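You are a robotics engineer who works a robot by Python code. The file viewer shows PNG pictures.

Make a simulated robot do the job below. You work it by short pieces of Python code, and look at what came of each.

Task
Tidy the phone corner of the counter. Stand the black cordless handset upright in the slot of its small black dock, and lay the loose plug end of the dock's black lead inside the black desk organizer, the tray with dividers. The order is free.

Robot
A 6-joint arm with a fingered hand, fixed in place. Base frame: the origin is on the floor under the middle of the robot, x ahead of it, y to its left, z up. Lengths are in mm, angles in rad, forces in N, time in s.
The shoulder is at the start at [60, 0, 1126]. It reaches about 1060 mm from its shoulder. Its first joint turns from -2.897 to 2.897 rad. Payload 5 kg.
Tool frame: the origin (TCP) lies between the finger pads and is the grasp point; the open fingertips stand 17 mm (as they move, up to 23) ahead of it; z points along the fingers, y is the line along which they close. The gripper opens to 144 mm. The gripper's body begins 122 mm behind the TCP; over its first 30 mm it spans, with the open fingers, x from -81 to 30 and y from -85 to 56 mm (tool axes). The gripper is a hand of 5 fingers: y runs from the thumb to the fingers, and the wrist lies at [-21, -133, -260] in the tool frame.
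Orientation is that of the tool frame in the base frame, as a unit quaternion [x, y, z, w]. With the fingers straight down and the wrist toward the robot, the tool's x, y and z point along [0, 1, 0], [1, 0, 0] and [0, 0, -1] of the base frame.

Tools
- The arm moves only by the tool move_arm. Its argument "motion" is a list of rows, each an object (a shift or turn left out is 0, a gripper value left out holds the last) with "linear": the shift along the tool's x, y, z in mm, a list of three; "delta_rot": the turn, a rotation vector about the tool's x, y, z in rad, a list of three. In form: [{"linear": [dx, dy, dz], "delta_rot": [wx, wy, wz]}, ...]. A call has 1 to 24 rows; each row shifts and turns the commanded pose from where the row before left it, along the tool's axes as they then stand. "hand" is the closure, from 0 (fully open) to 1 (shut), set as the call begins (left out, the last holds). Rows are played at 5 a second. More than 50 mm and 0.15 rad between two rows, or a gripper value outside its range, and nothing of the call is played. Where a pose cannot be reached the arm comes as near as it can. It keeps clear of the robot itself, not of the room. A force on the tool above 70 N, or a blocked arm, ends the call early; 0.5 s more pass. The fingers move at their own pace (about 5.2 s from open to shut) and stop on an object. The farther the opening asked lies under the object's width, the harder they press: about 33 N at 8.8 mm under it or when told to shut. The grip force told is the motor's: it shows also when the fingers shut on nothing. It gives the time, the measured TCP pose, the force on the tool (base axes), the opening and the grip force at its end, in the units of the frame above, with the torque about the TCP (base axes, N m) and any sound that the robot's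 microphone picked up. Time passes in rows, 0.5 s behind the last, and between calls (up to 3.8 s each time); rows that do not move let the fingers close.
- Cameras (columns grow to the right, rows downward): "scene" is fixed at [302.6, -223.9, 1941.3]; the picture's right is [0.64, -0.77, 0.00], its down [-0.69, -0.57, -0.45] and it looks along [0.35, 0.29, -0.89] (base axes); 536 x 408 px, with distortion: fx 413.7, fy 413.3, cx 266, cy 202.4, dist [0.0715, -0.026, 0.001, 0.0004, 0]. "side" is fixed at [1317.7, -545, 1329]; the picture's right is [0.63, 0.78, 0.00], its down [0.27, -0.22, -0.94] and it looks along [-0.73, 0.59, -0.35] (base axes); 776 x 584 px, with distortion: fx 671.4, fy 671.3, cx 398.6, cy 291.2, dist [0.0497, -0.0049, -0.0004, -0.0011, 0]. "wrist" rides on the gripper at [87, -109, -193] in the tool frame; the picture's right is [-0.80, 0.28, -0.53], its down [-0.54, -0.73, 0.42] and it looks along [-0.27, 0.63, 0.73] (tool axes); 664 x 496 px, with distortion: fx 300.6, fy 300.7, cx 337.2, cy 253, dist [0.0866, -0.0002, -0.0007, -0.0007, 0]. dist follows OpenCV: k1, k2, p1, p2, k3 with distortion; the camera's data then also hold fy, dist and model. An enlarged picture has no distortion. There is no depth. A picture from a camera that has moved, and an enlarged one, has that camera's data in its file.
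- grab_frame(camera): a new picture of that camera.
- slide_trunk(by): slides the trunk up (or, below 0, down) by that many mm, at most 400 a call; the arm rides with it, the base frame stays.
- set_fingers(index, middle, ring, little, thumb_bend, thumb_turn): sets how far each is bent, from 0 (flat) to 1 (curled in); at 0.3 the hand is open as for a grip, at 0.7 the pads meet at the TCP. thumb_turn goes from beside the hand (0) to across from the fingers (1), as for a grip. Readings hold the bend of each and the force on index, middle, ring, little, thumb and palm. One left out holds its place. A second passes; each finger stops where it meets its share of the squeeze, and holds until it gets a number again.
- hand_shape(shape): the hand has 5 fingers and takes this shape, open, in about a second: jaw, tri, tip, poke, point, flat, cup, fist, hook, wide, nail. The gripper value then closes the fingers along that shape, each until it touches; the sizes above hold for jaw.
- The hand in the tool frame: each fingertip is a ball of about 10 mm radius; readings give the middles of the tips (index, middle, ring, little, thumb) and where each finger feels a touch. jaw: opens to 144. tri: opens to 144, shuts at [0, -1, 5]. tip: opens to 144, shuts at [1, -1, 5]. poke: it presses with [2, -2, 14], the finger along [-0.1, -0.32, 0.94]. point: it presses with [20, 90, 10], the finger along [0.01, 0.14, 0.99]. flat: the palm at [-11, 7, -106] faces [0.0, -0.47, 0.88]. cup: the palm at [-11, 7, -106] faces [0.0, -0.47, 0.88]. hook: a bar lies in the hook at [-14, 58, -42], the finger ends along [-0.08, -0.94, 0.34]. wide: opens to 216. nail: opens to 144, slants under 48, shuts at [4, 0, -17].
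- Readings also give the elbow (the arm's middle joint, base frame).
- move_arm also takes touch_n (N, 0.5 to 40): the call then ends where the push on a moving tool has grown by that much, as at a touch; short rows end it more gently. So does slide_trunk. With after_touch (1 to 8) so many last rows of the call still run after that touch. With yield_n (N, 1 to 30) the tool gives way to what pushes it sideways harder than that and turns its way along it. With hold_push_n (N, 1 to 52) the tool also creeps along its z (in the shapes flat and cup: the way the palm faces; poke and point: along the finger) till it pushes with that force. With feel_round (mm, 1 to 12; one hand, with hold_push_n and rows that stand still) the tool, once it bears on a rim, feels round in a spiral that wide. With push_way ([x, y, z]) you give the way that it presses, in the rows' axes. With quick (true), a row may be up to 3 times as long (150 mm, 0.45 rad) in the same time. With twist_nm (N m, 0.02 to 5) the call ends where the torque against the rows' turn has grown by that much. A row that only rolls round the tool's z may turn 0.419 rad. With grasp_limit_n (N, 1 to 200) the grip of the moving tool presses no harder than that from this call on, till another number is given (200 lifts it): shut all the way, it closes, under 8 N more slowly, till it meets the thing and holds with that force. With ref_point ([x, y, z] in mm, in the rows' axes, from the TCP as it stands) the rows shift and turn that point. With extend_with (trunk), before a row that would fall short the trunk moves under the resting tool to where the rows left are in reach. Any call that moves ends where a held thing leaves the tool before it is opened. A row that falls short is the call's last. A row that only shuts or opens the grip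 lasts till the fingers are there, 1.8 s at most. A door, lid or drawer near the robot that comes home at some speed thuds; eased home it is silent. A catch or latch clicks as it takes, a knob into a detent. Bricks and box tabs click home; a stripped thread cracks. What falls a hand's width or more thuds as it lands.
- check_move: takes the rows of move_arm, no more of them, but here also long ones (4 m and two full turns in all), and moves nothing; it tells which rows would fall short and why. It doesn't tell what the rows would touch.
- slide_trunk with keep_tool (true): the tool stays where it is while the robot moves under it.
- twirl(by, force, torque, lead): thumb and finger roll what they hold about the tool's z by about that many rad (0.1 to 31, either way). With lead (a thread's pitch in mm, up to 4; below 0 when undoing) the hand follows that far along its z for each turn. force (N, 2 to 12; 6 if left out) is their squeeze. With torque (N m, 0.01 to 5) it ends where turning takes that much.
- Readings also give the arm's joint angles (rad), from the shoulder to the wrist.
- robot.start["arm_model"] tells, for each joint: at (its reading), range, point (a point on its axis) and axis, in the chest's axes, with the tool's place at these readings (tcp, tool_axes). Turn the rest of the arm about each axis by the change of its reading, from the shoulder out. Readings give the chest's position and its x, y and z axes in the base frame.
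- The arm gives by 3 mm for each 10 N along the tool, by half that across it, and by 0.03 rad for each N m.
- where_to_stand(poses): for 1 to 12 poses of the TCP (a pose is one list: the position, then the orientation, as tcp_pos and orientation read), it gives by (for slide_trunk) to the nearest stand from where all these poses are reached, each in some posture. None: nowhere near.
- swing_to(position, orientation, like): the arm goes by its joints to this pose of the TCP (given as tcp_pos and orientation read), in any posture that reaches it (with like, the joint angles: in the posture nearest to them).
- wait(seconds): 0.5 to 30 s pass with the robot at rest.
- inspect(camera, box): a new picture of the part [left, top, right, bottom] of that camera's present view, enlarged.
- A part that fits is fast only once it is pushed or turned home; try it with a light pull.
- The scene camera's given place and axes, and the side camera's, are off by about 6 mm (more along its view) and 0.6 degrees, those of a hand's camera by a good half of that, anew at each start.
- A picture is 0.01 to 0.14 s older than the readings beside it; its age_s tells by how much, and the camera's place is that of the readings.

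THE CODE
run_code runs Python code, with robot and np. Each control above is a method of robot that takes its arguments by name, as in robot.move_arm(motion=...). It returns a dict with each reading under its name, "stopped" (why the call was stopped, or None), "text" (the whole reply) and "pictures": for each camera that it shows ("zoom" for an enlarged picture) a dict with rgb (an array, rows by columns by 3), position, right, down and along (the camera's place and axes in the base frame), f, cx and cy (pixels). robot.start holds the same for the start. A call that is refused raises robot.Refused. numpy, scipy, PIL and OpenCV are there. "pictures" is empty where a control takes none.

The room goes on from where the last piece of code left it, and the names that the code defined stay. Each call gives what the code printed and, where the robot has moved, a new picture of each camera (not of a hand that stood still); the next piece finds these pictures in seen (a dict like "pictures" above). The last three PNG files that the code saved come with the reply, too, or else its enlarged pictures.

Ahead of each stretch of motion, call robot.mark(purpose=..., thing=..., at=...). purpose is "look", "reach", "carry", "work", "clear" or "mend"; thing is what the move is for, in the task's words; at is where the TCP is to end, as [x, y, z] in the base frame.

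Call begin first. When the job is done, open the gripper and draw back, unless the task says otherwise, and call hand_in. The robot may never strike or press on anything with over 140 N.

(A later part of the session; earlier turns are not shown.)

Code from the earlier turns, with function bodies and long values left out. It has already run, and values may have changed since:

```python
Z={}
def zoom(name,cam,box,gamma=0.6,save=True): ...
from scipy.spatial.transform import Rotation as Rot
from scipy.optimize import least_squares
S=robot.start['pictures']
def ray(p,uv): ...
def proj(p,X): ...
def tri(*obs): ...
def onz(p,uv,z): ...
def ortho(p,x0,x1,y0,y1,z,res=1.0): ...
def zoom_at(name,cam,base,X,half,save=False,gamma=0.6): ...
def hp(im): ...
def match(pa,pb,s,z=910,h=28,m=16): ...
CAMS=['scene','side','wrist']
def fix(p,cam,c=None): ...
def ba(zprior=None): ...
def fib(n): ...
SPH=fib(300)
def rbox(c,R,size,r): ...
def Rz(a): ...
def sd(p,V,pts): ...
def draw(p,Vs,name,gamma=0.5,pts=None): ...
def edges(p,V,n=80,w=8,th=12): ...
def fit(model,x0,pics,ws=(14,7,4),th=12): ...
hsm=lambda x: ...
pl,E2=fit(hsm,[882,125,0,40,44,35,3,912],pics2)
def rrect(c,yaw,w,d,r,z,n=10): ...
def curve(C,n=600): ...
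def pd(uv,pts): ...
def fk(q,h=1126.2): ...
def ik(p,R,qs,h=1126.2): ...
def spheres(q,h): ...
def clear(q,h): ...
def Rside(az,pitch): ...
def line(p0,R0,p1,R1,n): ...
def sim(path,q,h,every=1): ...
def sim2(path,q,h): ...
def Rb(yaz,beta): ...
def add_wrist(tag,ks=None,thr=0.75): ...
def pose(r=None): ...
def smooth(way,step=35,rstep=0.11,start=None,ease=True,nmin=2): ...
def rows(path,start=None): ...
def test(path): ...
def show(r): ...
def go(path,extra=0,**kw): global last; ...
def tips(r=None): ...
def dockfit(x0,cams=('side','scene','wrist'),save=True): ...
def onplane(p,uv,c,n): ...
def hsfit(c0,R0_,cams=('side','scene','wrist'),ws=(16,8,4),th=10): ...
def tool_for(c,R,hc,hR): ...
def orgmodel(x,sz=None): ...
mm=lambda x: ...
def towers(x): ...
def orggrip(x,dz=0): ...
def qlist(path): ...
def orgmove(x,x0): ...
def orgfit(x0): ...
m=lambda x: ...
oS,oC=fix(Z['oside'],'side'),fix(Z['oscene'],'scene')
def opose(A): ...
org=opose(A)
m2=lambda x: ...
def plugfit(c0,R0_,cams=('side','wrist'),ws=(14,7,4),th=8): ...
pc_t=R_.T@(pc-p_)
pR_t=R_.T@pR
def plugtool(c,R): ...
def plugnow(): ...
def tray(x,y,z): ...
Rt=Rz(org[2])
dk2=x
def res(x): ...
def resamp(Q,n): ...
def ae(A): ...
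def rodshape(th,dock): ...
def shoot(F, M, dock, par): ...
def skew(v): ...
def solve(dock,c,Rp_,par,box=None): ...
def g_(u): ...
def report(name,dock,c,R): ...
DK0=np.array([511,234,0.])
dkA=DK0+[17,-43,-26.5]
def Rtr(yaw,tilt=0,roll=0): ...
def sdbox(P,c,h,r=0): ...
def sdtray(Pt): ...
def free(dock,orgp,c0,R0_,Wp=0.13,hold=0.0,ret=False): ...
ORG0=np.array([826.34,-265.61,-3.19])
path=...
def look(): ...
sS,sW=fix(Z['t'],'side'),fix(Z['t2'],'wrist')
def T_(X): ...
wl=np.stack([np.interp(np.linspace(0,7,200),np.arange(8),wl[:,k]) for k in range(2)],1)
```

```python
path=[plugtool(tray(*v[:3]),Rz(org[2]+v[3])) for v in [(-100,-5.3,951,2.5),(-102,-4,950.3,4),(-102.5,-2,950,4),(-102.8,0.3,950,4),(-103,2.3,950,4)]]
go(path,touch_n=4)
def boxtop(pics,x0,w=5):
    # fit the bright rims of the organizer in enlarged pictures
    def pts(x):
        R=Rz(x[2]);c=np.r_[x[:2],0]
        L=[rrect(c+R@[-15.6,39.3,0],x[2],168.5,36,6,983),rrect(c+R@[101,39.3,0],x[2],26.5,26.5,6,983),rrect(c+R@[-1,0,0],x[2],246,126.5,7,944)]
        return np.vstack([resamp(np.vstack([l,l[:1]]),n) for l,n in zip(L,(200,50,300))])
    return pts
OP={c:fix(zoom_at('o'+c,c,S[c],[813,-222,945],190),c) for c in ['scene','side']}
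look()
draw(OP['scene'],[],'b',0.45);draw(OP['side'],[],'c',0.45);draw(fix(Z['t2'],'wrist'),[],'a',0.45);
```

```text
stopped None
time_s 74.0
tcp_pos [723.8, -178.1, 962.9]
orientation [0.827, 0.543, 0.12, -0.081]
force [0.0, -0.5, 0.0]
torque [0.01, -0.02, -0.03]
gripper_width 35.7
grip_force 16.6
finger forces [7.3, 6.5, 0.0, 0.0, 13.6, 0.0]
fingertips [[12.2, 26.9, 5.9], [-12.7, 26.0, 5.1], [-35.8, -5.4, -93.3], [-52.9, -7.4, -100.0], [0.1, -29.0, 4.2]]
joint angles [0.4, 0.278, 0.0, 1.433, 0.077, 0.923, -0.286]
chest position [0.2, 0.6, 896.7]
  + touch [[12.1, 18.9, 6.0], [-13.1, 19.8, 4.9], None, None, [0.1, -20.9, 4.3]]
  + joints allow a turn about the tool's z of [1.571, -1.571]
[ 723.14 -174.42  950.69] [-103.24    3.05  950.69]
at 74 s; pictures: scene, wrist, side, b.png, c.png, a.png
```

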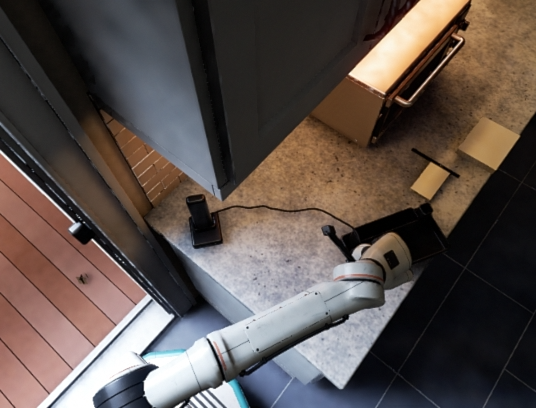

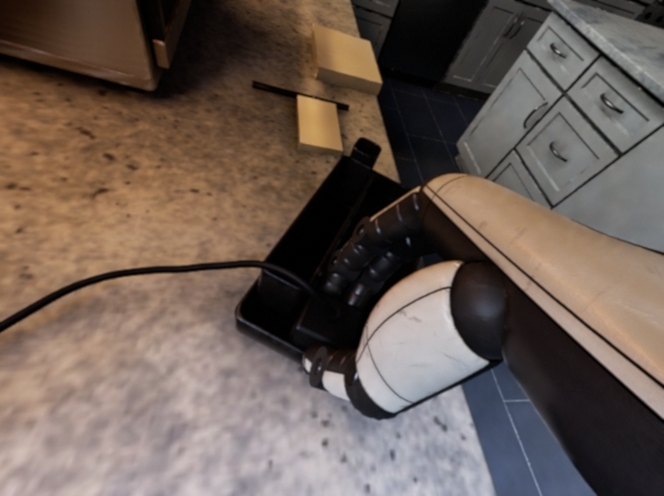

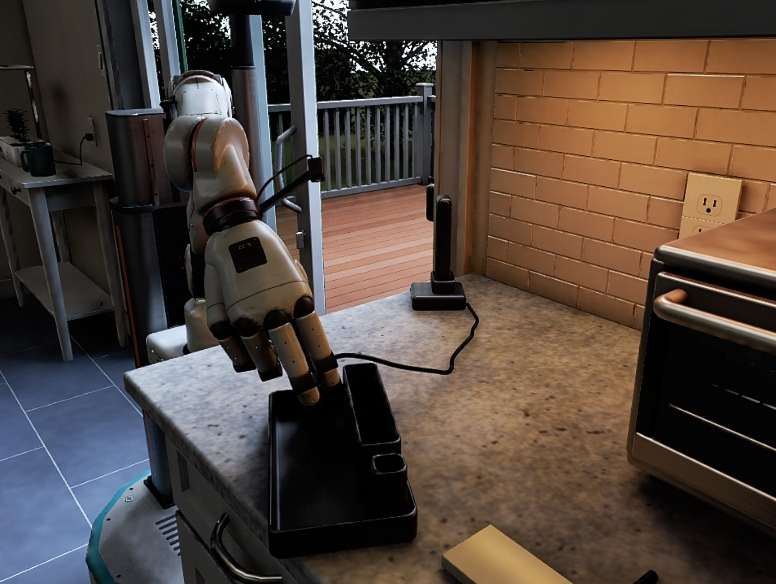

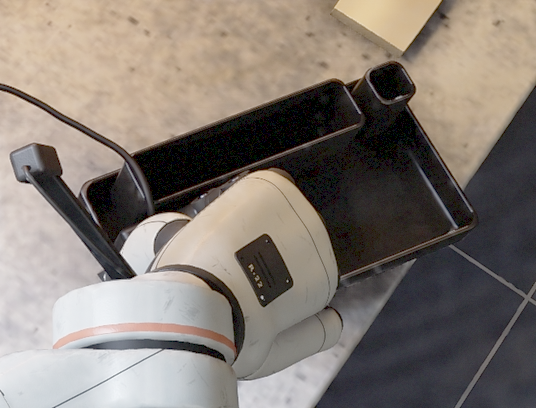

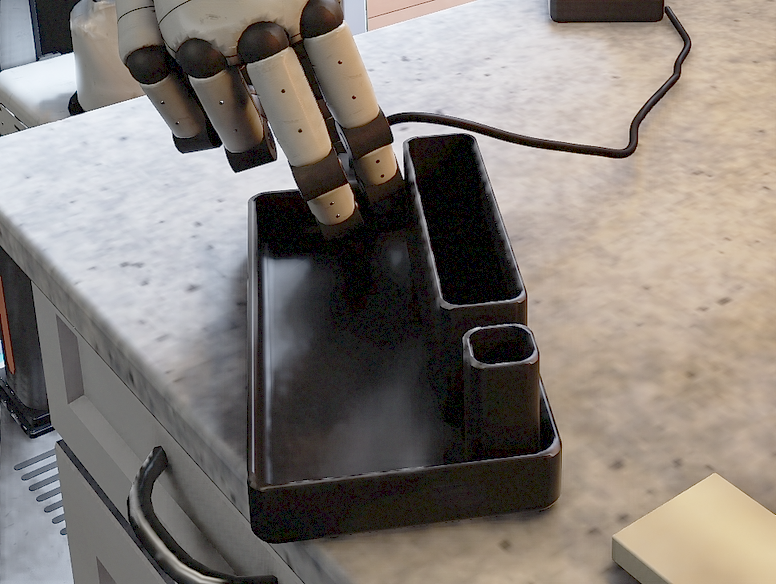

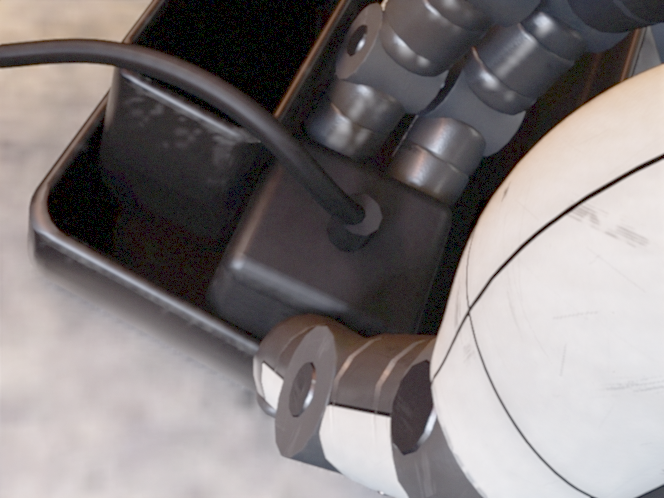

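```python
def oparts(x,sh):
    R=Rz(x[2]);c=np.r_[x[:2],0]
    return [np.vstack([rrect(c,x[2],sh[0],sh[1],8,z,5) for z in (sh[2],sh[3])]),
            np.vstack([rrect(c+R@[sh[4],sh[5],0],x[2],sh[6],sh[7],7,z,5) for z in (930,sh[8])]),
            np.vstack([rrect(c+R@[sh[9],sh[10],0],x[2],sh[11],sh[11],7,z,5) for z in (930,sh[8])])]
def oedges(p,parts,w):
    E=[]
    for i,V in enumerate(parts):
        e=edges(p,V,n=[160,110,60][i],w=w,th=25)
        if len(e): e=e[np.min([sd(p,U,e) for j,U in enumerate(parts) if j!=i],0)>1]
        E.append(e)
    return E
SH=np.array([248,129,916.5,944.5,-15,39.3,171,38,983.5,102,39.3,29]);SH0=SH.copy()
def ojoint(sets,poses):
    global SH
    x=np.r_[SH,np.ravel(poses)]
    for w in (6,4,3):
        E=[[oedges(p,oparts(x[12+3*k:15+3*k],x[:12]),w) for p in ps] for k,ps in enumerate(sets)]
        def f(x):
            r=[(x[:12]-SH0)*.1]
            for k,ps in enumerate(sets):
                parts=oparts(x[12+3*k:15+3*k],x[:12])
                for p,Ep in zip(ps,E[k]): r+=[sd(p,V,e) for V,e in zip(parts,Ep) if len(e)]
            return np.concatenate(r)
        s=least_squares(f,x,loss='cauchy',f_scale=0.3,max_nfev=30);x=s.x
    SH=x[:12];print(SH,np.median(abs(s.fun)),len(s.fun));X=x[12:].reshape(-1,3)
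    for k in range(1,len(X)): print(X[k],X[k]-X[0],np.linalg.norm((X[k]-X[0])[:2]))
    return X,E
OSET=[[fix(Z['o1'],'scene'),fix(Z['org_side'],'side')],[oC,oS]]
X,E=ojoint(OSET+[[OP['scene'],OP['side']]],[ORG0,org,org+[0,4,-2]])
for p,e,n in zip([OP['scene'],OP['side']],E[-1],'ab'): draw(p,oparts(X[-1],SH),n,0.45,pts=np.vstack([q for q in e if len(q)]))
orgN=X[-1];ORG0=X[0]
```

```text
[248.99 129.91 918.53 943.94 -15.38  40.17 170.25  39.67 982.42 100.12  42.17  29.64] 0.12383033152597843 631
[ 812.08 -225.59  -27.5 ] [-14.61  40.82 -24.2 ] 43.35468285481282
[ 812.55 -220.55  -29.03] [-14.13  45.86 -25.74] 47.99229832601094
at 74 s; pictures: a.png, b.png
```

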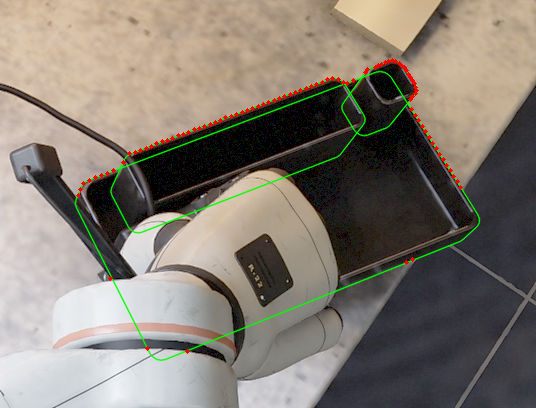

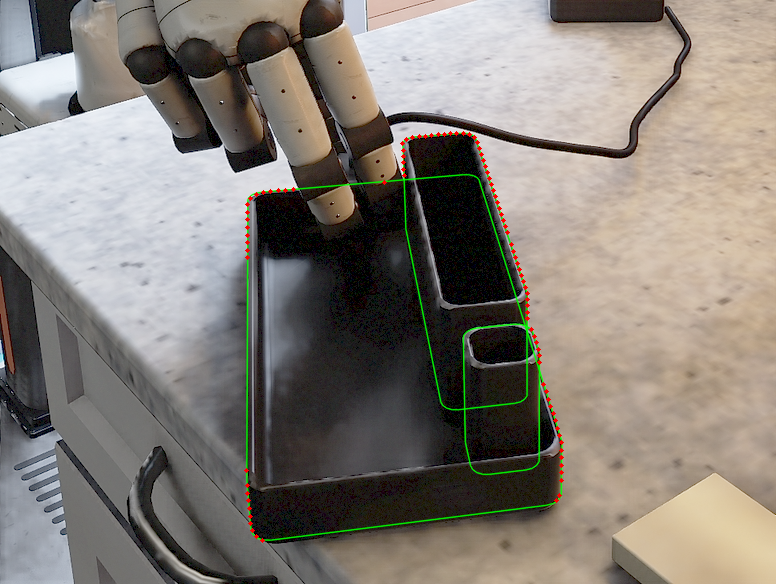

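```python
org=orgN.copy()
sS,sW=fix(Z['t'],'side'),fix(Z['t2'],'wrist')
draw(sS,[],'a',0.45)
sC=fix(zoom_at('t3','scene',S['scene'],tray(-100,30,975),60),'scene');draw(sC,[],'b',0.45)
wl=np.array([(0,55),(50,50),(110,53),(160,66),(210,88),(255,120),(300,166),(335,200)],float)
wl=np.stack([np.interp(np.linspace(0,7,200),np.arange(8),wl[:,k]) for k in range(2)],1)
for a in [(395,119),(410,116.5),(430,118),(455,122),(480,128)]:
    X,e=min((tri((OP['side'],a),(sW,tuple(b))) for b in wl),key=lambda t:t[1].sum());print(a,T_(X),e)
print('box end',[T_(onz(sW,q,982.5)) for q in [(128,80),(180,112),(240,142)]])
print('rim inner',[T_(onz(sW,q,944)) for q in [(80,246),(160,291),(240,337)]])
print('plug',T_(plugnow()[0]),[T_(onz(sW,q,936)) for q in [(215,315),(255,336)]], 'tips',[T_(t) for t in tips()])
```

```text
(395, 119) [-103.42   17.67  992.51] [0.09 0.09]
(410, 116.5) [-101.56   25.67  994.2 ] [0.04 0.04]
(430, 118) [-99.41  36.29 993.38] [0.01 0.01]
(455, 122) [-98.42  49.87 990.27] [0.05 0.05]
(480, 128) [-99.52  63.65 984.84] [0.07 0.07]
box end [array([-100.62,   55.28,  982.5 ]), array([-101.47,   42.1 ,  982.5 ]), array([-100.97,   27.76,  982.5 ])]
rim inner [array([-123.36,   50.09,  944.  ]), array([-123.69,   28.89,  944.  ]), array([-124.22,    7.68,  944.  ])]
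plug [-100.57   -3.06  950.69] [array([-119.62,   15.2 ,  936.  ]), array([-119.48,    4.42,  936.  ])] tips [array([-72.75,  10.  , 960.64]), array([-71.31, -14.06, 954.28]), array([ -97.29,  -67.2 , 1042.05]), array([ -97.48,  -85.61, 1043.58]), array([-127.2 ,   -7.52,  959.01])]
at 74 s; pictures: a.png, b.png
```

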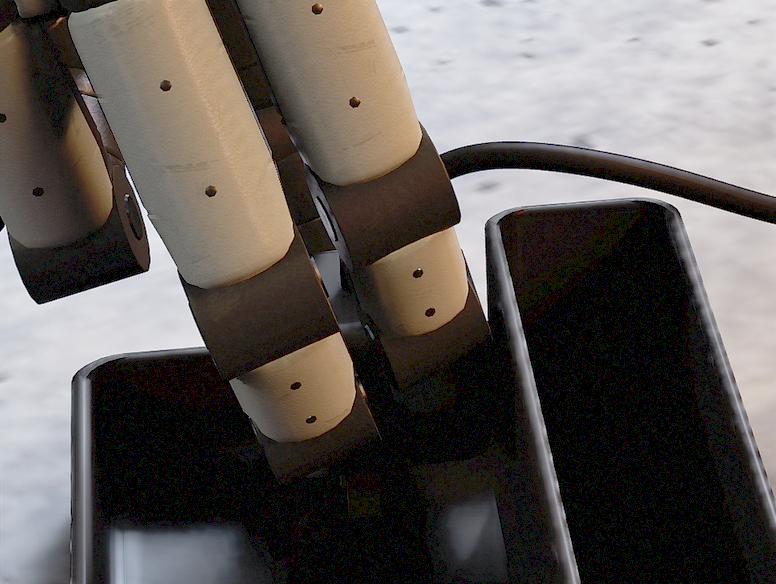

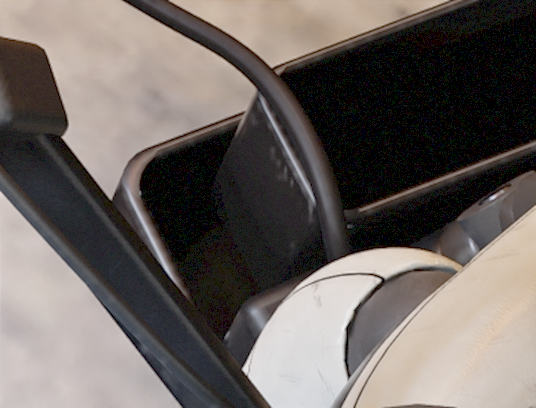

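```python
Rq=Rz(org[2]+9)@Rot.from_euler('y',-2.5,degrees=True).as_matrix()
c,R=plugnow()
path=line(*pose(),*plugtool(tray(-101.7,-7.3,949.3),Rq),3)
go(path,touch_n=2.5)
look()
OP={c:fix(zoom_at('o'+c,c,S[c],[813,-222,945],190),c) for c in ['scene','side']}
sC=fix(zoom_at('t3','scene',S['scene'],tray(-100,30,975),60),'scene');draw(sC,[],'c',0.45)
X,E=ojoint(OSET+[[OP['scene'],OP['side']]],[ORG0,X[1],org])
```

```text
stopped None
time_s 75.0
tcp_pos [720.7, -180.3, 961.6]
orientation [0.807, 0.571, 0.136, -0.064]
force [1.0, -0.4, -1.3]
torque [0.0, -0.06, -0.08]
gripper_width 35.6
grip_force 15.7
finger forces [7.8, 6.9, 0.1, 0.0, 13.2, 0.0]
fingertips [[12.2, 26.9, 5.9], [-12.7, 26.0, 5.1], [-35.8, -5.4, -93.3], [-52.9, -7.4, -100.0], [0.1, -28.6, 4.0]]
joint angles [0.426, 0.255, 0.0, 1.485, 0.202, 0.869, -0.435]
chest position [0.2, 0.6, 896.7]
  + touch [[11.7, 20.0, 6.0], [-12.9, 19.4, 5.0], None, None, [0.1, -20.9, 3.7]]
  + joints allow a turn about the tool's z of [1.571, -1.571]
[ 720.48 -176.82  949.32] [-101.72   -6.45  949.32]
Traceback (most recent call last):
  File "code68", line 9, in <module>
    X,E=ojoint(OSET+[[OP['scene'],OP['side']]],[ORG0,X[1],org])
        ~~~~~~^^^^^^^^^^^^^^^^^^^^^^^^^^^^^^^^^^^^^^^^^^^^^^^^^
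  File "code66", line 17, in ojoint
    x=np.r_[SH,np.ravel(poses)]
               ~~~~~~~~^^^^^^^
ValueError: setting an array element with a sequence. The requested array has an inhomogeneous shape after 1 dimensions. The detected shape was (3,) + inhomogeneous part.
at 75 s; pictures: scene, wrist, side, a.png, b.png, c.png
```

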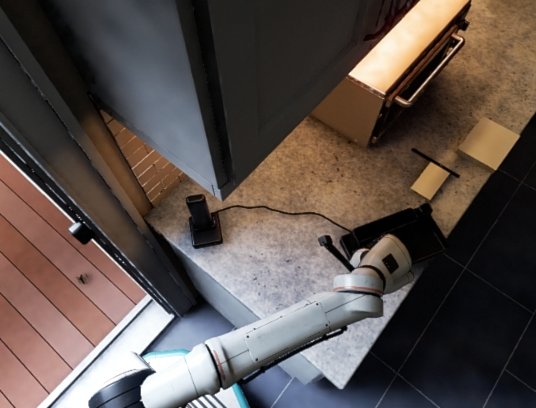

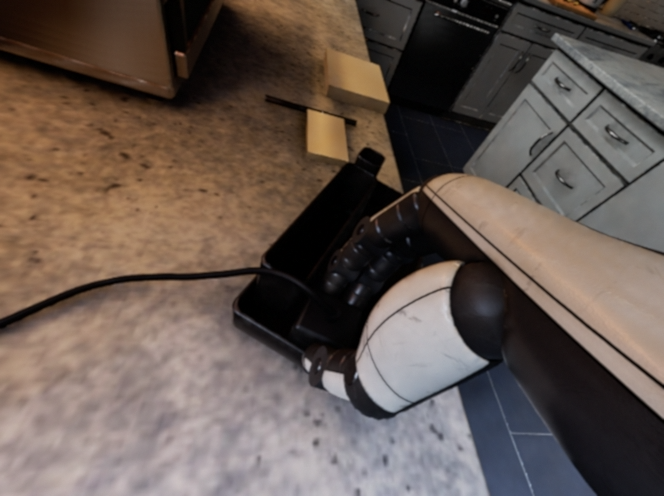

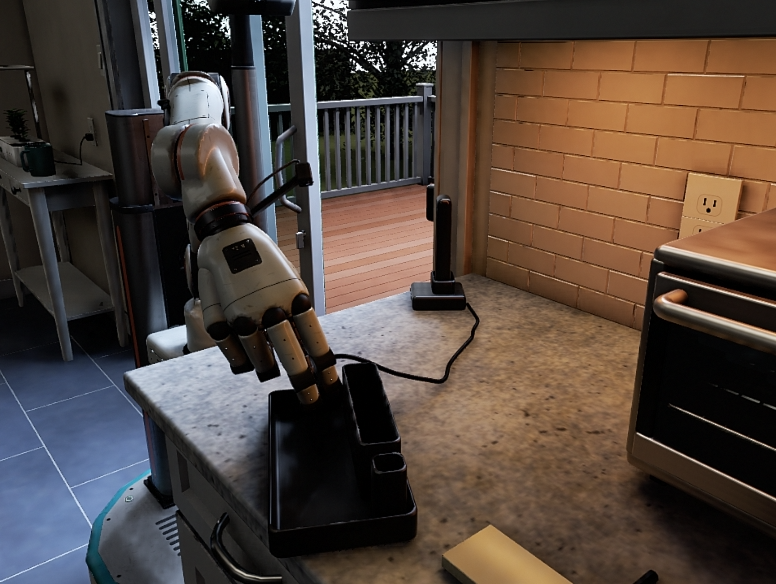

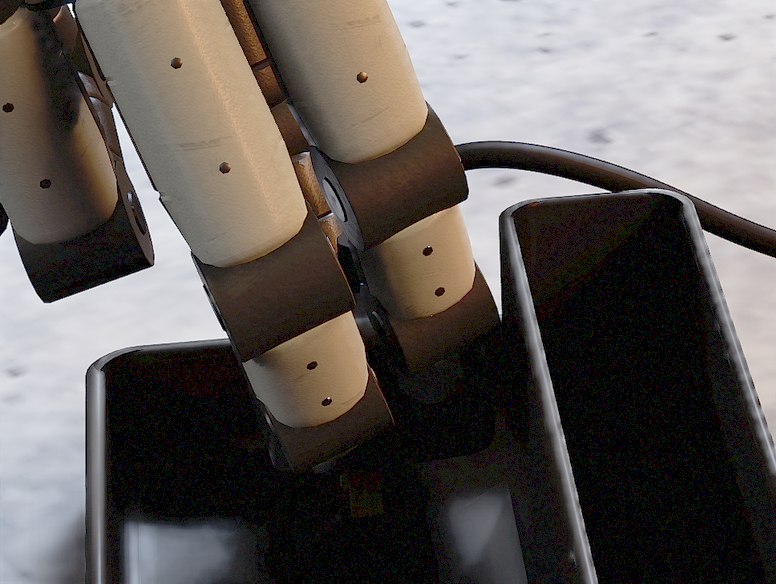

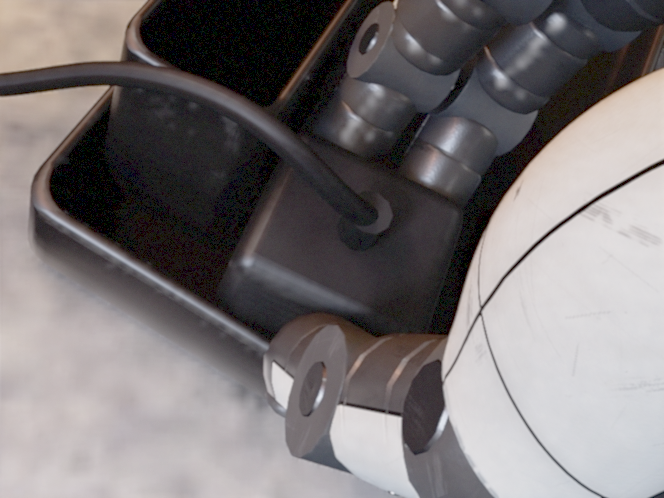

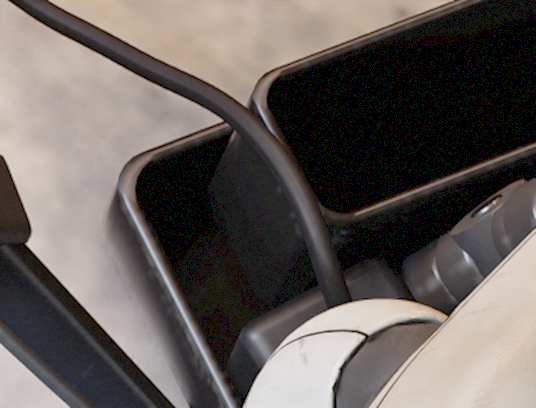

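```python
ORG1=np.array([812.08,-225.59,-27.5])
XO,E=ojoint(OSET+[[OP['scene'],OP['side']]],[ORG0,ORG1,org])
```

```text
[248.99 129.86 918.4  943.97 -15.42  40.14 169.87  39.8  982.41 100.15  42.16  29.62] 0.12778668019008005 640
[ 812.06 -225.61  -27.48] [-14.64  40.79 -24.18] 43.33621172628469
[ 811.42 -220.16  -28.87] [-15.28  46.24 -25.58] 48.70059016020168
at 75 s; pictures: none, as the robot has not moved
```

```python
p,R=pose();RO=Rz(org[2])
robot.mark(purpose='clear',thing='plug',at=[float(v) for v in p+RO@[0,-16,50]])
path=[(p,R),(p+RO@[0.3,-0.8,0],R),(p+RO@[0.5,-1.8,0],R),(p+RO@[0.5,-2.5,0.5],R),(p+RO@[0.5,-3.5,4],R),(p+RO@[0.5,-6,14],R),(p+RO@[0,-11,32],R),(p+RO@[0,-16,50],R)]
go(path,hand=0.66)
def views():
    global OP
    OP={c:fix(zoom_at('o'+c,c,S[c],[813,-222,945],190),c) for c in ['scene','side']}
    for c,n in zip(CAMS,'abc'):
        try: draw(fix(zoom_at('v'+c,c,robot.grab_frame(camera=c)['pictures'][c],tray(-100,5,950),75),c),[],n,0.45)
        except Exception as e: print(c,'not seen')
    return ojoint(OSET+[[OP['scene'],OP['side']]],[ORG0,ORG1,org])[0][-1]
org=views()
```

```text
stopped None
time_s 77.9
tcp_pos [712.7, -194.3, 1011.5]
orientation [0.807, 0.571, 0.134, -0.065]
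force [0.1, -0.2, -0.3]
torque [-0.02, -0.01, 0.01]
gripper_width 49.2
grip_force 0.0
finger forces [0.0, 0.0, 0.0, 0.0, 0.0, 0.0]
fingertips [[12.7, 34.2, 6.2], [-13.1, 33.8, 5.5], [-34.3, -9.4, -78.7], [-52.2, -12.0, -88.2], [-0.3, -35.7, 4.0]]
joint angles [0.456, 0.251, 0.0, 1.37, 0.134, 1.016, -0.445]
chest position [0.2, 0.6, 896.6]
  + joints allow a turn about the tool's z of [1.571, -1.396]
[249.14 129.94 918.58 943.9  -15.33  40.13 169.97  39.81 982.42 100.19  42.16  29.61] 0.12438340826288044 636
[ 812.03 -225.61  -27.49] [-14.67  40.81 -24.19] 43.367068295414406
[ 811.24 -220.11  -28.83] [-15.46  46.31 -25.54] 48.820960995240824
at 78 s; pictures: scene, wrist, side, a.png, b.png, c.png
```

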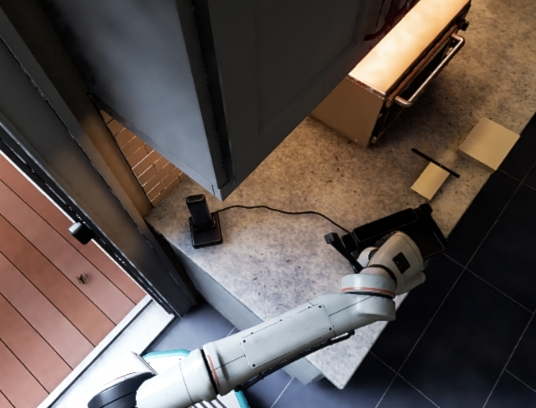

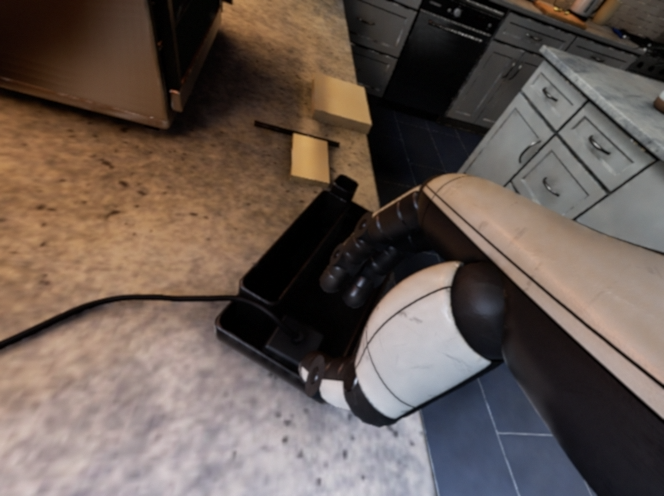

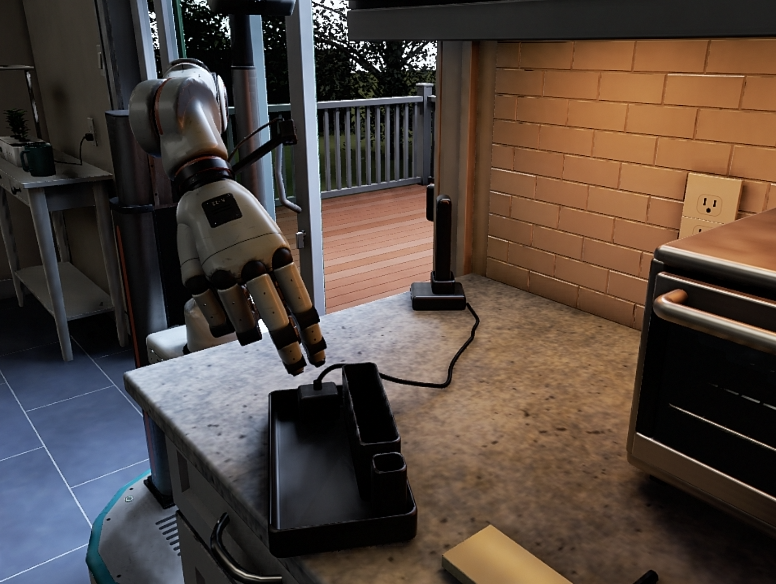

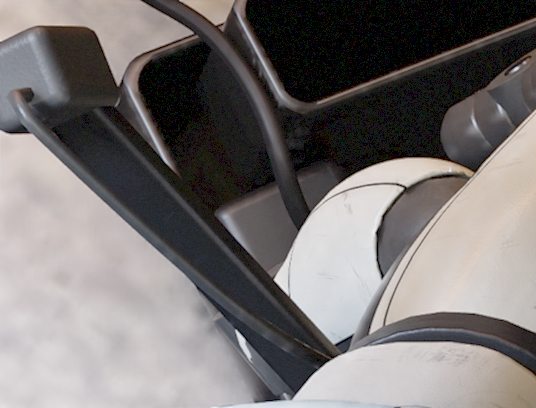

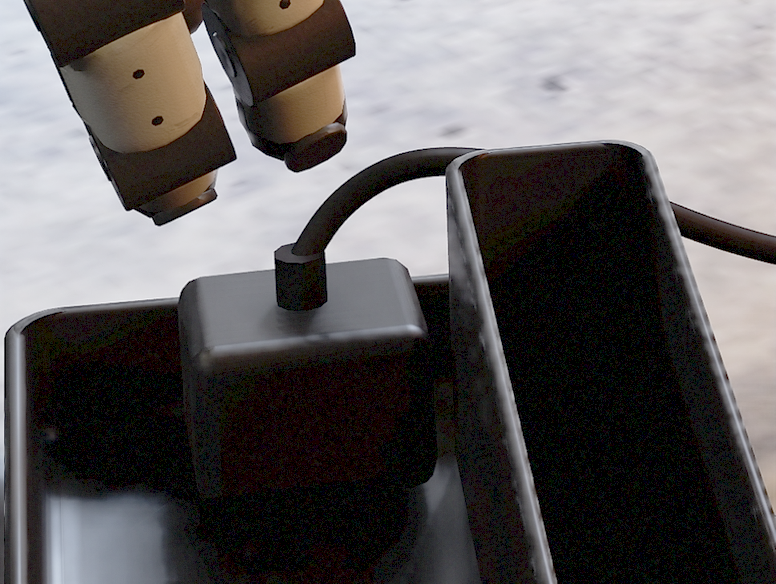

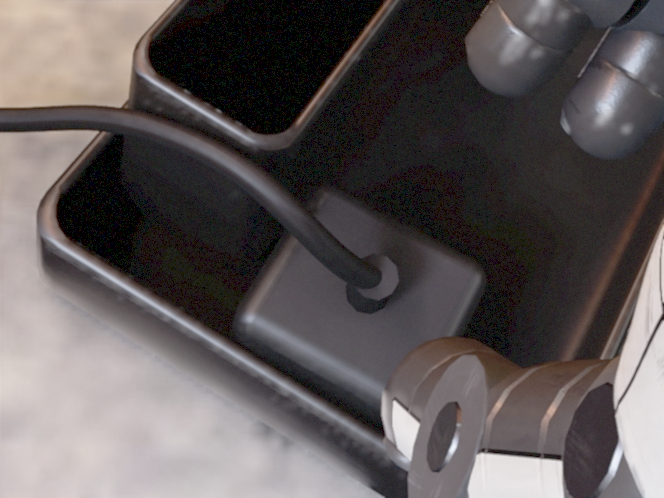

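```python
top=tri((fix(Z['vside'],'side'),(300,254)),(fix(Z['vwrist'],'wrist'),(375,277)));print(T_(top[0]),top[1])
vS=fix(Z['vside'],'side');a_,b_=[T_(onz(vS,q,951)) for q in [(215,349),(405,331)]];print('yaw',np.degrees(np.arctan2(-(b_-a_)[0],(b_-a_)[1])))
DS=np.array([80,90,25.5,6,914.4,8.2,59,37,962.5]);DS0=DS.copy()
def dparts(x,sh,hand=False):
    R=Rz(x[2]);c=np.r_[x[:2],0]
    P=[rbox(c+[0,0,sh[4]+sh[2]/2],R,sh[:3],sh[3])[::2],np.vstack([rrect(c+R@[0,sh[5],0],x[2],sh[6],sh[7],8,z,5) for z in (938,sh[8])])]
    if hand: P.append(rbox(c+R@[0,8.2,1021],R,[52,30,160],9)[::4])
    return P
def djoint(sets,poses):
    global DS
    x=np.r_[DS,np.ravel(poses)]
    for w in (10,6,4):
        E=[]
        for k,ps in enumerate(sets):
            parts=dparts(x[9+3*k:12+3*k],x[:9],k>0);Ek=[]
            for p in ps:
                Ep=[]
                for i in range(2):
                    e=edges(p,parts[i],n=[120,70][i],w=w,th=22)
                    if len(e): e=e[np.min([sd(p,U,e) for j,U in enumerate(parts) if j!=i],0)>1]
                    Ep.append(e)
                Ek.append(Ep)
            E.append(Ek)
        def f(x):
            r=[(x[:9]-DS0)*.3]
            for k,ps in enumerate(sets):
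                parts=dparts(x[9+3*k:12+3*k],x[:9])
                for p,Ep in zip(ps,E[k]): r+=[sd(p,V,e) for V,e in zip(parts,Ep) if len(e)]
            return np.concatenate(r)
        s=least_squares(f,x,loss='cauchy',f_scale=0.3,max_nfev=30);x=s.x
    DS=x[:9];print(DS,np.median(abs(s.fun)),len(s.fun));X=x[9:].reshape(-1,3)
    for k in range(1,len(X)): print('dock',X[k],X[k]-X[0],np.linalg.norm((X[k]-X[0])[:2]))
    return X,E
DSET=[[fix(Z['dock_scene'],'scene'),fix(Z['dock_side'],'side')]]
def docknow(guess):
    global DP
    DP=[fix(zoom_at('d'+c,c,S[c],[guess[0],guess[1],938],85),c) for c in ['scene','side']]
    X,E=djoint(DSET+[DP],[DK0,guess[:3]])
    for p,e,n in zip(DP,E[-1],'ab'): draw(p,dparts(X[-1],DS),n,0.5,pts=np.vstack([q for q in e if len(q)]+[np.zeros((1,2))]))
    return X
DK0,dkn=docknow(dk2[:3]);print(DK0)
```

```text
[-102.05   -6.42  962.75] [0.94 0.94]
yaw 0.5363188676578808
[ 79.2   88.56  27.08   6.15 913.     7.38  60.46  37.68 962.72] 0.08956844273262117 301
dock [530.84 182.85 -38.43] [ 18.94 -51.6  -38.23] 54.96947030031978
[511.9  234.45  -0.2 ]
at 78 s; pictures: a.png, b.png
```

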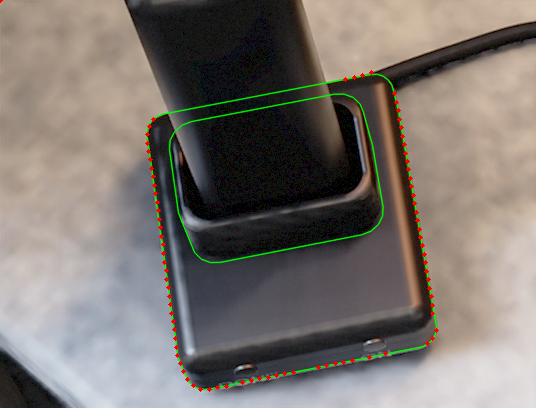

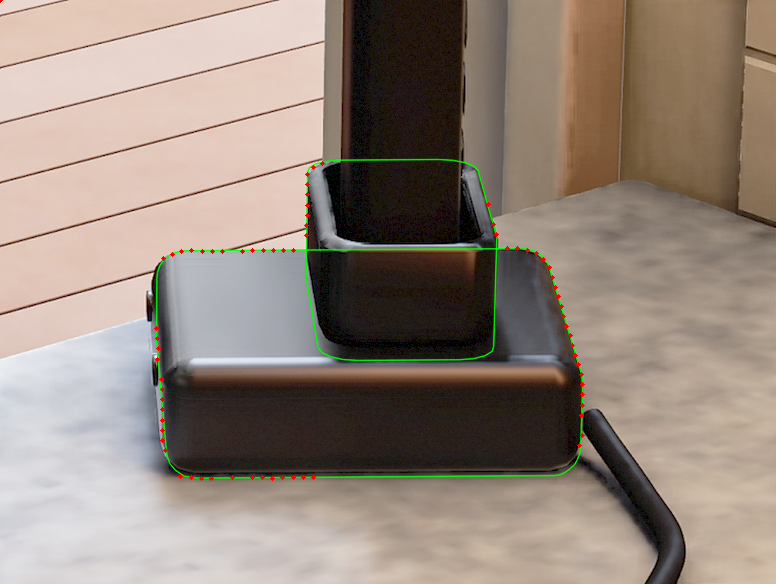

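```python
pcw=tray(-102,-6,934.5)
report('threshold',dkn,*[(lambda t:(t[0]+t[1]@pc_t,t[1]@pR_t))((np.array([731.9,-196.2,977.7]),Rot.from_quat([0.845,0.515,0.127,-0.072]).as_matrix()))][0])
report('now',dkn,pcw,Rz(org[2]+2))
for dd in [[16,-43,-26],[16,-44,-27],[16,-44.5,-28],[16,-45.3,-28.5],[12,-45.5,-27],[20,-42.5,-27]]:
    report(f'{dd} {np.hypot(*dd[:2]):.1f}',DK0+dd,pcw,Rz(org[2]+2));free(DK0+dd,org+[*(Rz(org[2])@[-1,0,0])[:2],0],np.array([-100,-5,935.]),Rz(3))
def dockgrip(x,dy=0,dz=0):
    R=Rb(x[2],18);c=np.r_[x[:2],932.8+dz]+Rz(x[2])@[0,-23+dy,0];return c-R@[0,-2,5.8],R
gd,Rgd=dockgrip(dkn);print(gd)
reach=smooth([([660,-120,1008],Rb(-24,17)),([530,55,985],Rb(-35,18)),dockgrip(dkn,-30,26)],step=34)
test(reach+[(gd,Rgd)]);print(robot.check_move(motion=rows(reach+[(gd,Rgd),dockgrip(DK0+[16,-44,-27])]))['text'][:100])
```

```text
threshold |F| 0.137 tz -15.3 on plug (tray) F [-0.1   0.1  -0.07] M [-6.5 -3.   3.6]
now |F| 0.017 tz -2.5 on plug (tray) F [ 0.01  0.01 -0.03] M [-1.5  0.  -4. ]
[16, -43, -26] 45.9 |F| 0.163 tz -20.3 on plug (tray) F [-0.11  0.12 -0.06] M [-6.2 -2.9  3.7]
  plug [-101.   -4.  937.] up [-0.01  0.15  0.99] yaw 1 F 0.132 tz -17.3 lead [[-103.0, 55.0, 963.0], [-102.0, 37.0, 972.0], [-105.0, 17.0, 973.0]]
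[16, -44, -27] 46.8 |F| 0.142 tz -18.2 on plug (tray) F [-0.09  0.11 -0.06] M [-5.7 -2.5  2.8]
  plug [-101.   -4.  936.] up [-0.01  0.11  0.99] yaw 0 F 0.119 tz -15.9 lead [[-102.0, 54.0, 964.0], [-102.0, 36.0, 973.0], [-104.0, 17.0, 973.0]]
[16, -44.5, -28] 47.3 |F| 0.127 tz -16.6 on plug (tray) F [-0.08  0.1  -0.05] M [-5.3 -2.2  2.2]
  plug [-101.   -3.  936.] up [-0.01  0.09  1.  ] yaw 0 F 0.108 tz -14.6 lead [[-101.0, 53.0, 965.0], [-102.0, 35.0, 973.0], [-104.0, 16.0, 973.0]]
[16, -45.3, -28.5] 48.0 |F| 0.115 tz -15.4 on plug (tray) F [-0.07  0.09 -0.05] M [-5.  -1.9  1.7]
  plug [-101.   -3.  935.] up [-0.01  0.07  1.  ] yaw 0 F 0.100 tz -13.8 lead [[-101.0, 53.0, 965.0], [-101.0, 35.0, 974.0], [-104.0, 15.0, 973.0]]
[12, -45.5, -27] 47.1 |F| 0.142 tz -18.1 on plug (tray) F [-0.1   0.11 -0.06] M [-5.7 -2.5  3. ]
  plug [-101.   -4.  936.] up [-0.01  0.11  0.99] yaw 0 F 0.119 tz -15.7 lead [[-102.0, 54.0, 964.0], [-102.0, 36.0, 973.0], [-104.0, 16.0, 973.0]]
[20, -42.5, -27] 47.0 |F| 0.142 tz -18.3 on plug (tray) F [-0.09  0.11 -0.06] M [-5.7 -2.4  2.7]
  plug [-101.   -4.  936.] up [-0.01  0.12  0.99] yaw 0 F 0.119 tz -16.0 lead [[-102.0, 54.0, 964.0], [-102.0, 36.0, 973.0], [-104.0, 17.0, 973.0]]
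[517.   162.18 938.32]
   start [ 0.44  0.22  1.41  0.12  1.   -0.41] end [-0.52 -0.32  2.14 -0.92  1.04  1.32] min|q6| 0.87 maxq7 1.32 maxq4 2.15 minq4 1.41 dq 0.17 err 0.0 {'cab': (75, 'wrist'), 'wall': (41, 'cam'), 'counter': (74, 'kn'), 'oven': (289, 'kn'), 'tiles': (56, 'cam')}
15 rows, max 39.69886648255845 0.03185467213462554
every row is in reach
fingertips at the last pose, as now bent (base frame): [[551.0, 151.0, 937.0], [536.0, 133.0, 929.0], [472.0, 123.0, 1003.0], [459.0, 109.0, 1006.0], [489.0, 185.0, 935.0]]
every row is in reach
fingertips at the last pose, as now bent (base frame): [[554.0, 163.0, 937.0],
at 78 s; pictures: scene, wrist, side
```

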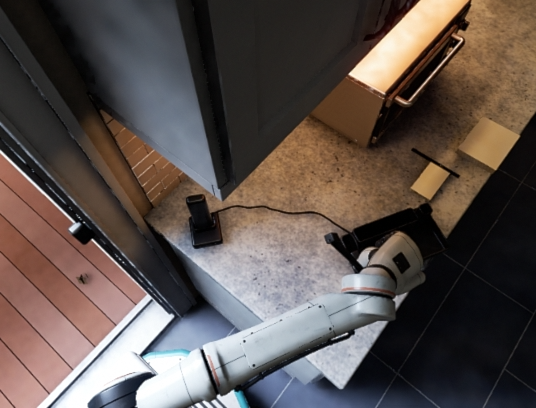

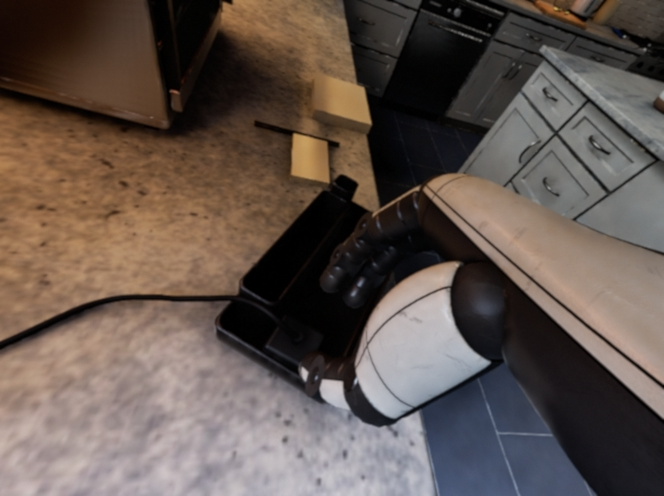

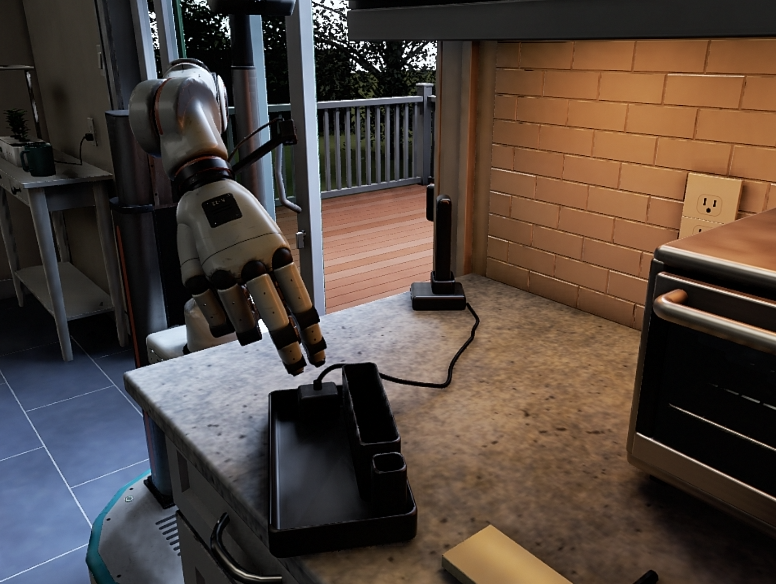

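```python
robot.mark(purpose='mend',thing='dock (pulled askew by its lead)',at=[float(v) for v in dockgrip(DK0+[16,-44.3,-27.5])[0]])
reach=smooth([([655,-120,1014],Rb(-24,17)),([530,55,985],Rb(-35,18)),dockgrip(dkn,-30,26),dockgrip(dkn,-1,3)],step=32)
go(reach,hand=0.28);print([Rz(-dkn[2])@(t-np.r_[dkn[:2],0]) for t in tips()[[0,1,4]]])
def dviews(x):
    for c,n in zip(['side','wrist'],'ab'):
        draw(fix(zoom_at('v'+c,c,robot.grab_frame(camera=c)['pictures'][c],[x[0]-8,x[1]-10,945],90),c),dparts(x,DS)+[t+10*SPH for t in tips()[[0,1,4]]],n,0.5)
dviews(dkn)
```

```text
stopped None
time_s 82.0
tcp_pos [516.2, 161.4, 941.9]
orientation [0.889, 0.43, 0.139, -0.068]
force [-0.1, 0.1, -0.6]
torque [-0.01, 0.0, 0.01]
gripper_width 102.6
grip_force 0.0
finger forces [0.0, 0.0, 0.0, 0.0, 0.0, 0.1]
fingertips [[11.6, 61.3, 6.1], [-12.9, 62.2, 5.8], [-34.3, -9.4, -78.7], [-52.2, -12.0, -88.2], [1.1, -63.9, 4.2]]
joint angles [-0.518, -0.323, 0.0, 2.138, -0.922, 1.049, 1.309]
chest position [-0.5, 1.0, 896.3]
  + joints allow a turn about the tool's z of [3.142, -0.524]
[array([ 63.14, -12.92, 939.56]), array([ 64.06, -36.33, 932.35]), array([-62.05, -23.64, 938.33])]
at 82 s; pictures: scene, wrist, side, a.png, b.png
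```

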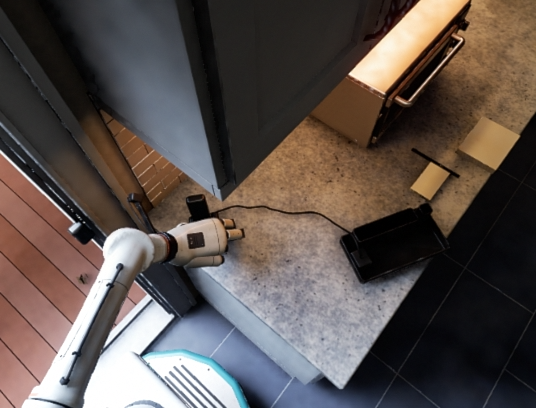

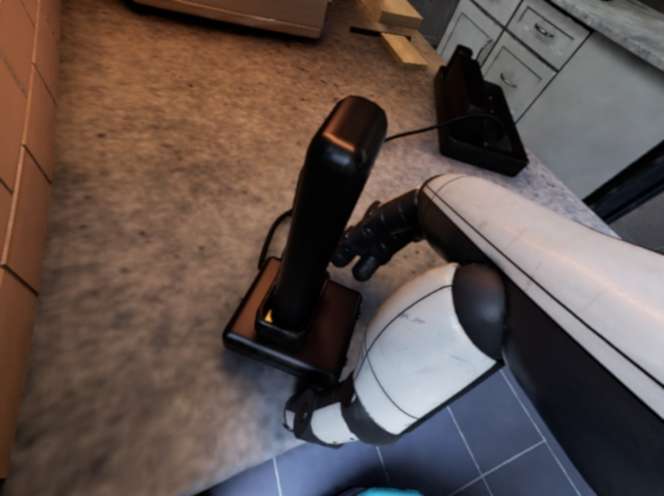

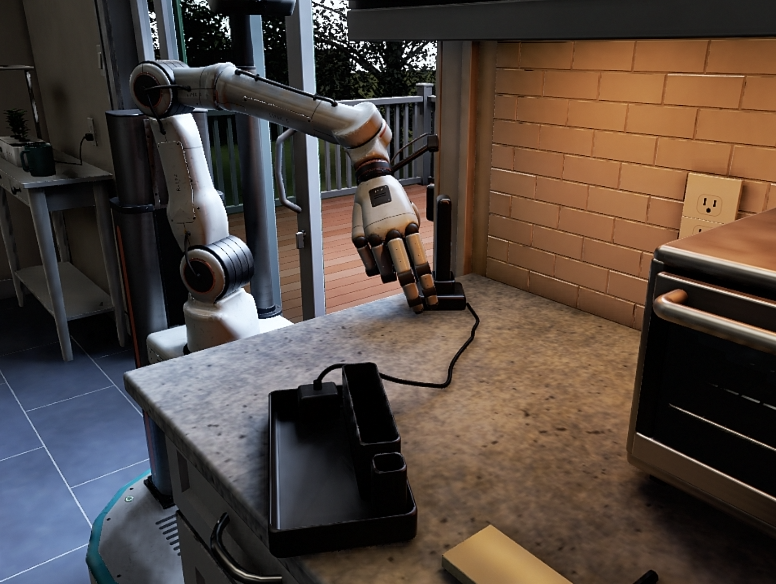

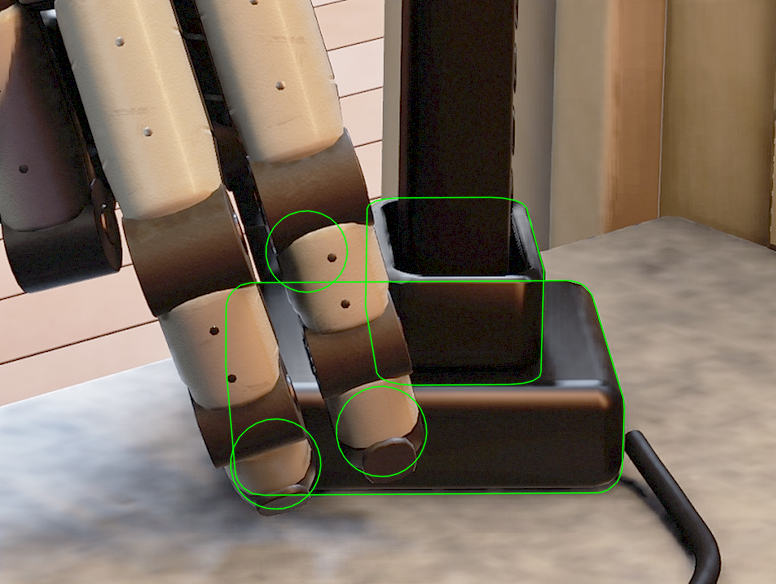

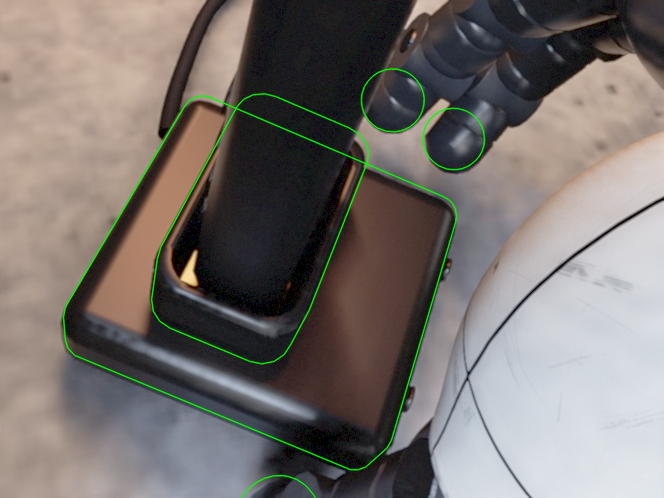

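```python
gd,Rgd=dockgrip(dkn,2,-0.8)
go(line(*pose(),gd,Rgd,2),extra=8,hand=0.52,grasp_limit_n=7.5);print([Rz(-dkn[2])@(t-np.r_[dkn[:2],0]) for t in tips()[[0,1,4]]])
dviews(dkn)
```

```text
stopped None
time_s 84.1
tcp_pos [518.2, 164.0, 936.9]
orientation [0.889, 0.43, 0.143, -0.068]
force [-2.1, 0.1, 0.3]
torque [-0.03, -0.02, -0.02]
gripper_width 75.6
grip_force 7.4
finger forces [2.6, 3.9, 0.1, 0.1, 7.0, 0.0]
fingertips [[12.2, 48.4, 6.2], [-11.2, 47.4, 5.9], [-35.4, -7.7, -91.8], [-51.9, -8.5, -100.3], [-0.4, -48.6, 4.6]]
joint angles [-0.52, -0.318, 0.0, 2.147, -0.925, 1.03, 1.332]
chest position [-0.6, 1.0, 896.3]
  + mean force [-0.65, 0.35, 0.39]
  + touch [[11.8, 40.7, 5.8], [-12.0, 39.0, 6.8], None, None, [-0.4, -39.8, 4.7]]
  + joints allow a turn about the tool's z of [3.142, -0.524]
[array([ 50.21,  -9.06, 934.93]), array([ 49.24, -31.38, 927.89]), array([-46.78, -21.59, 932.3 ])]
at 84 s; pictures: scene, wrist, side, a.png, b.png
```

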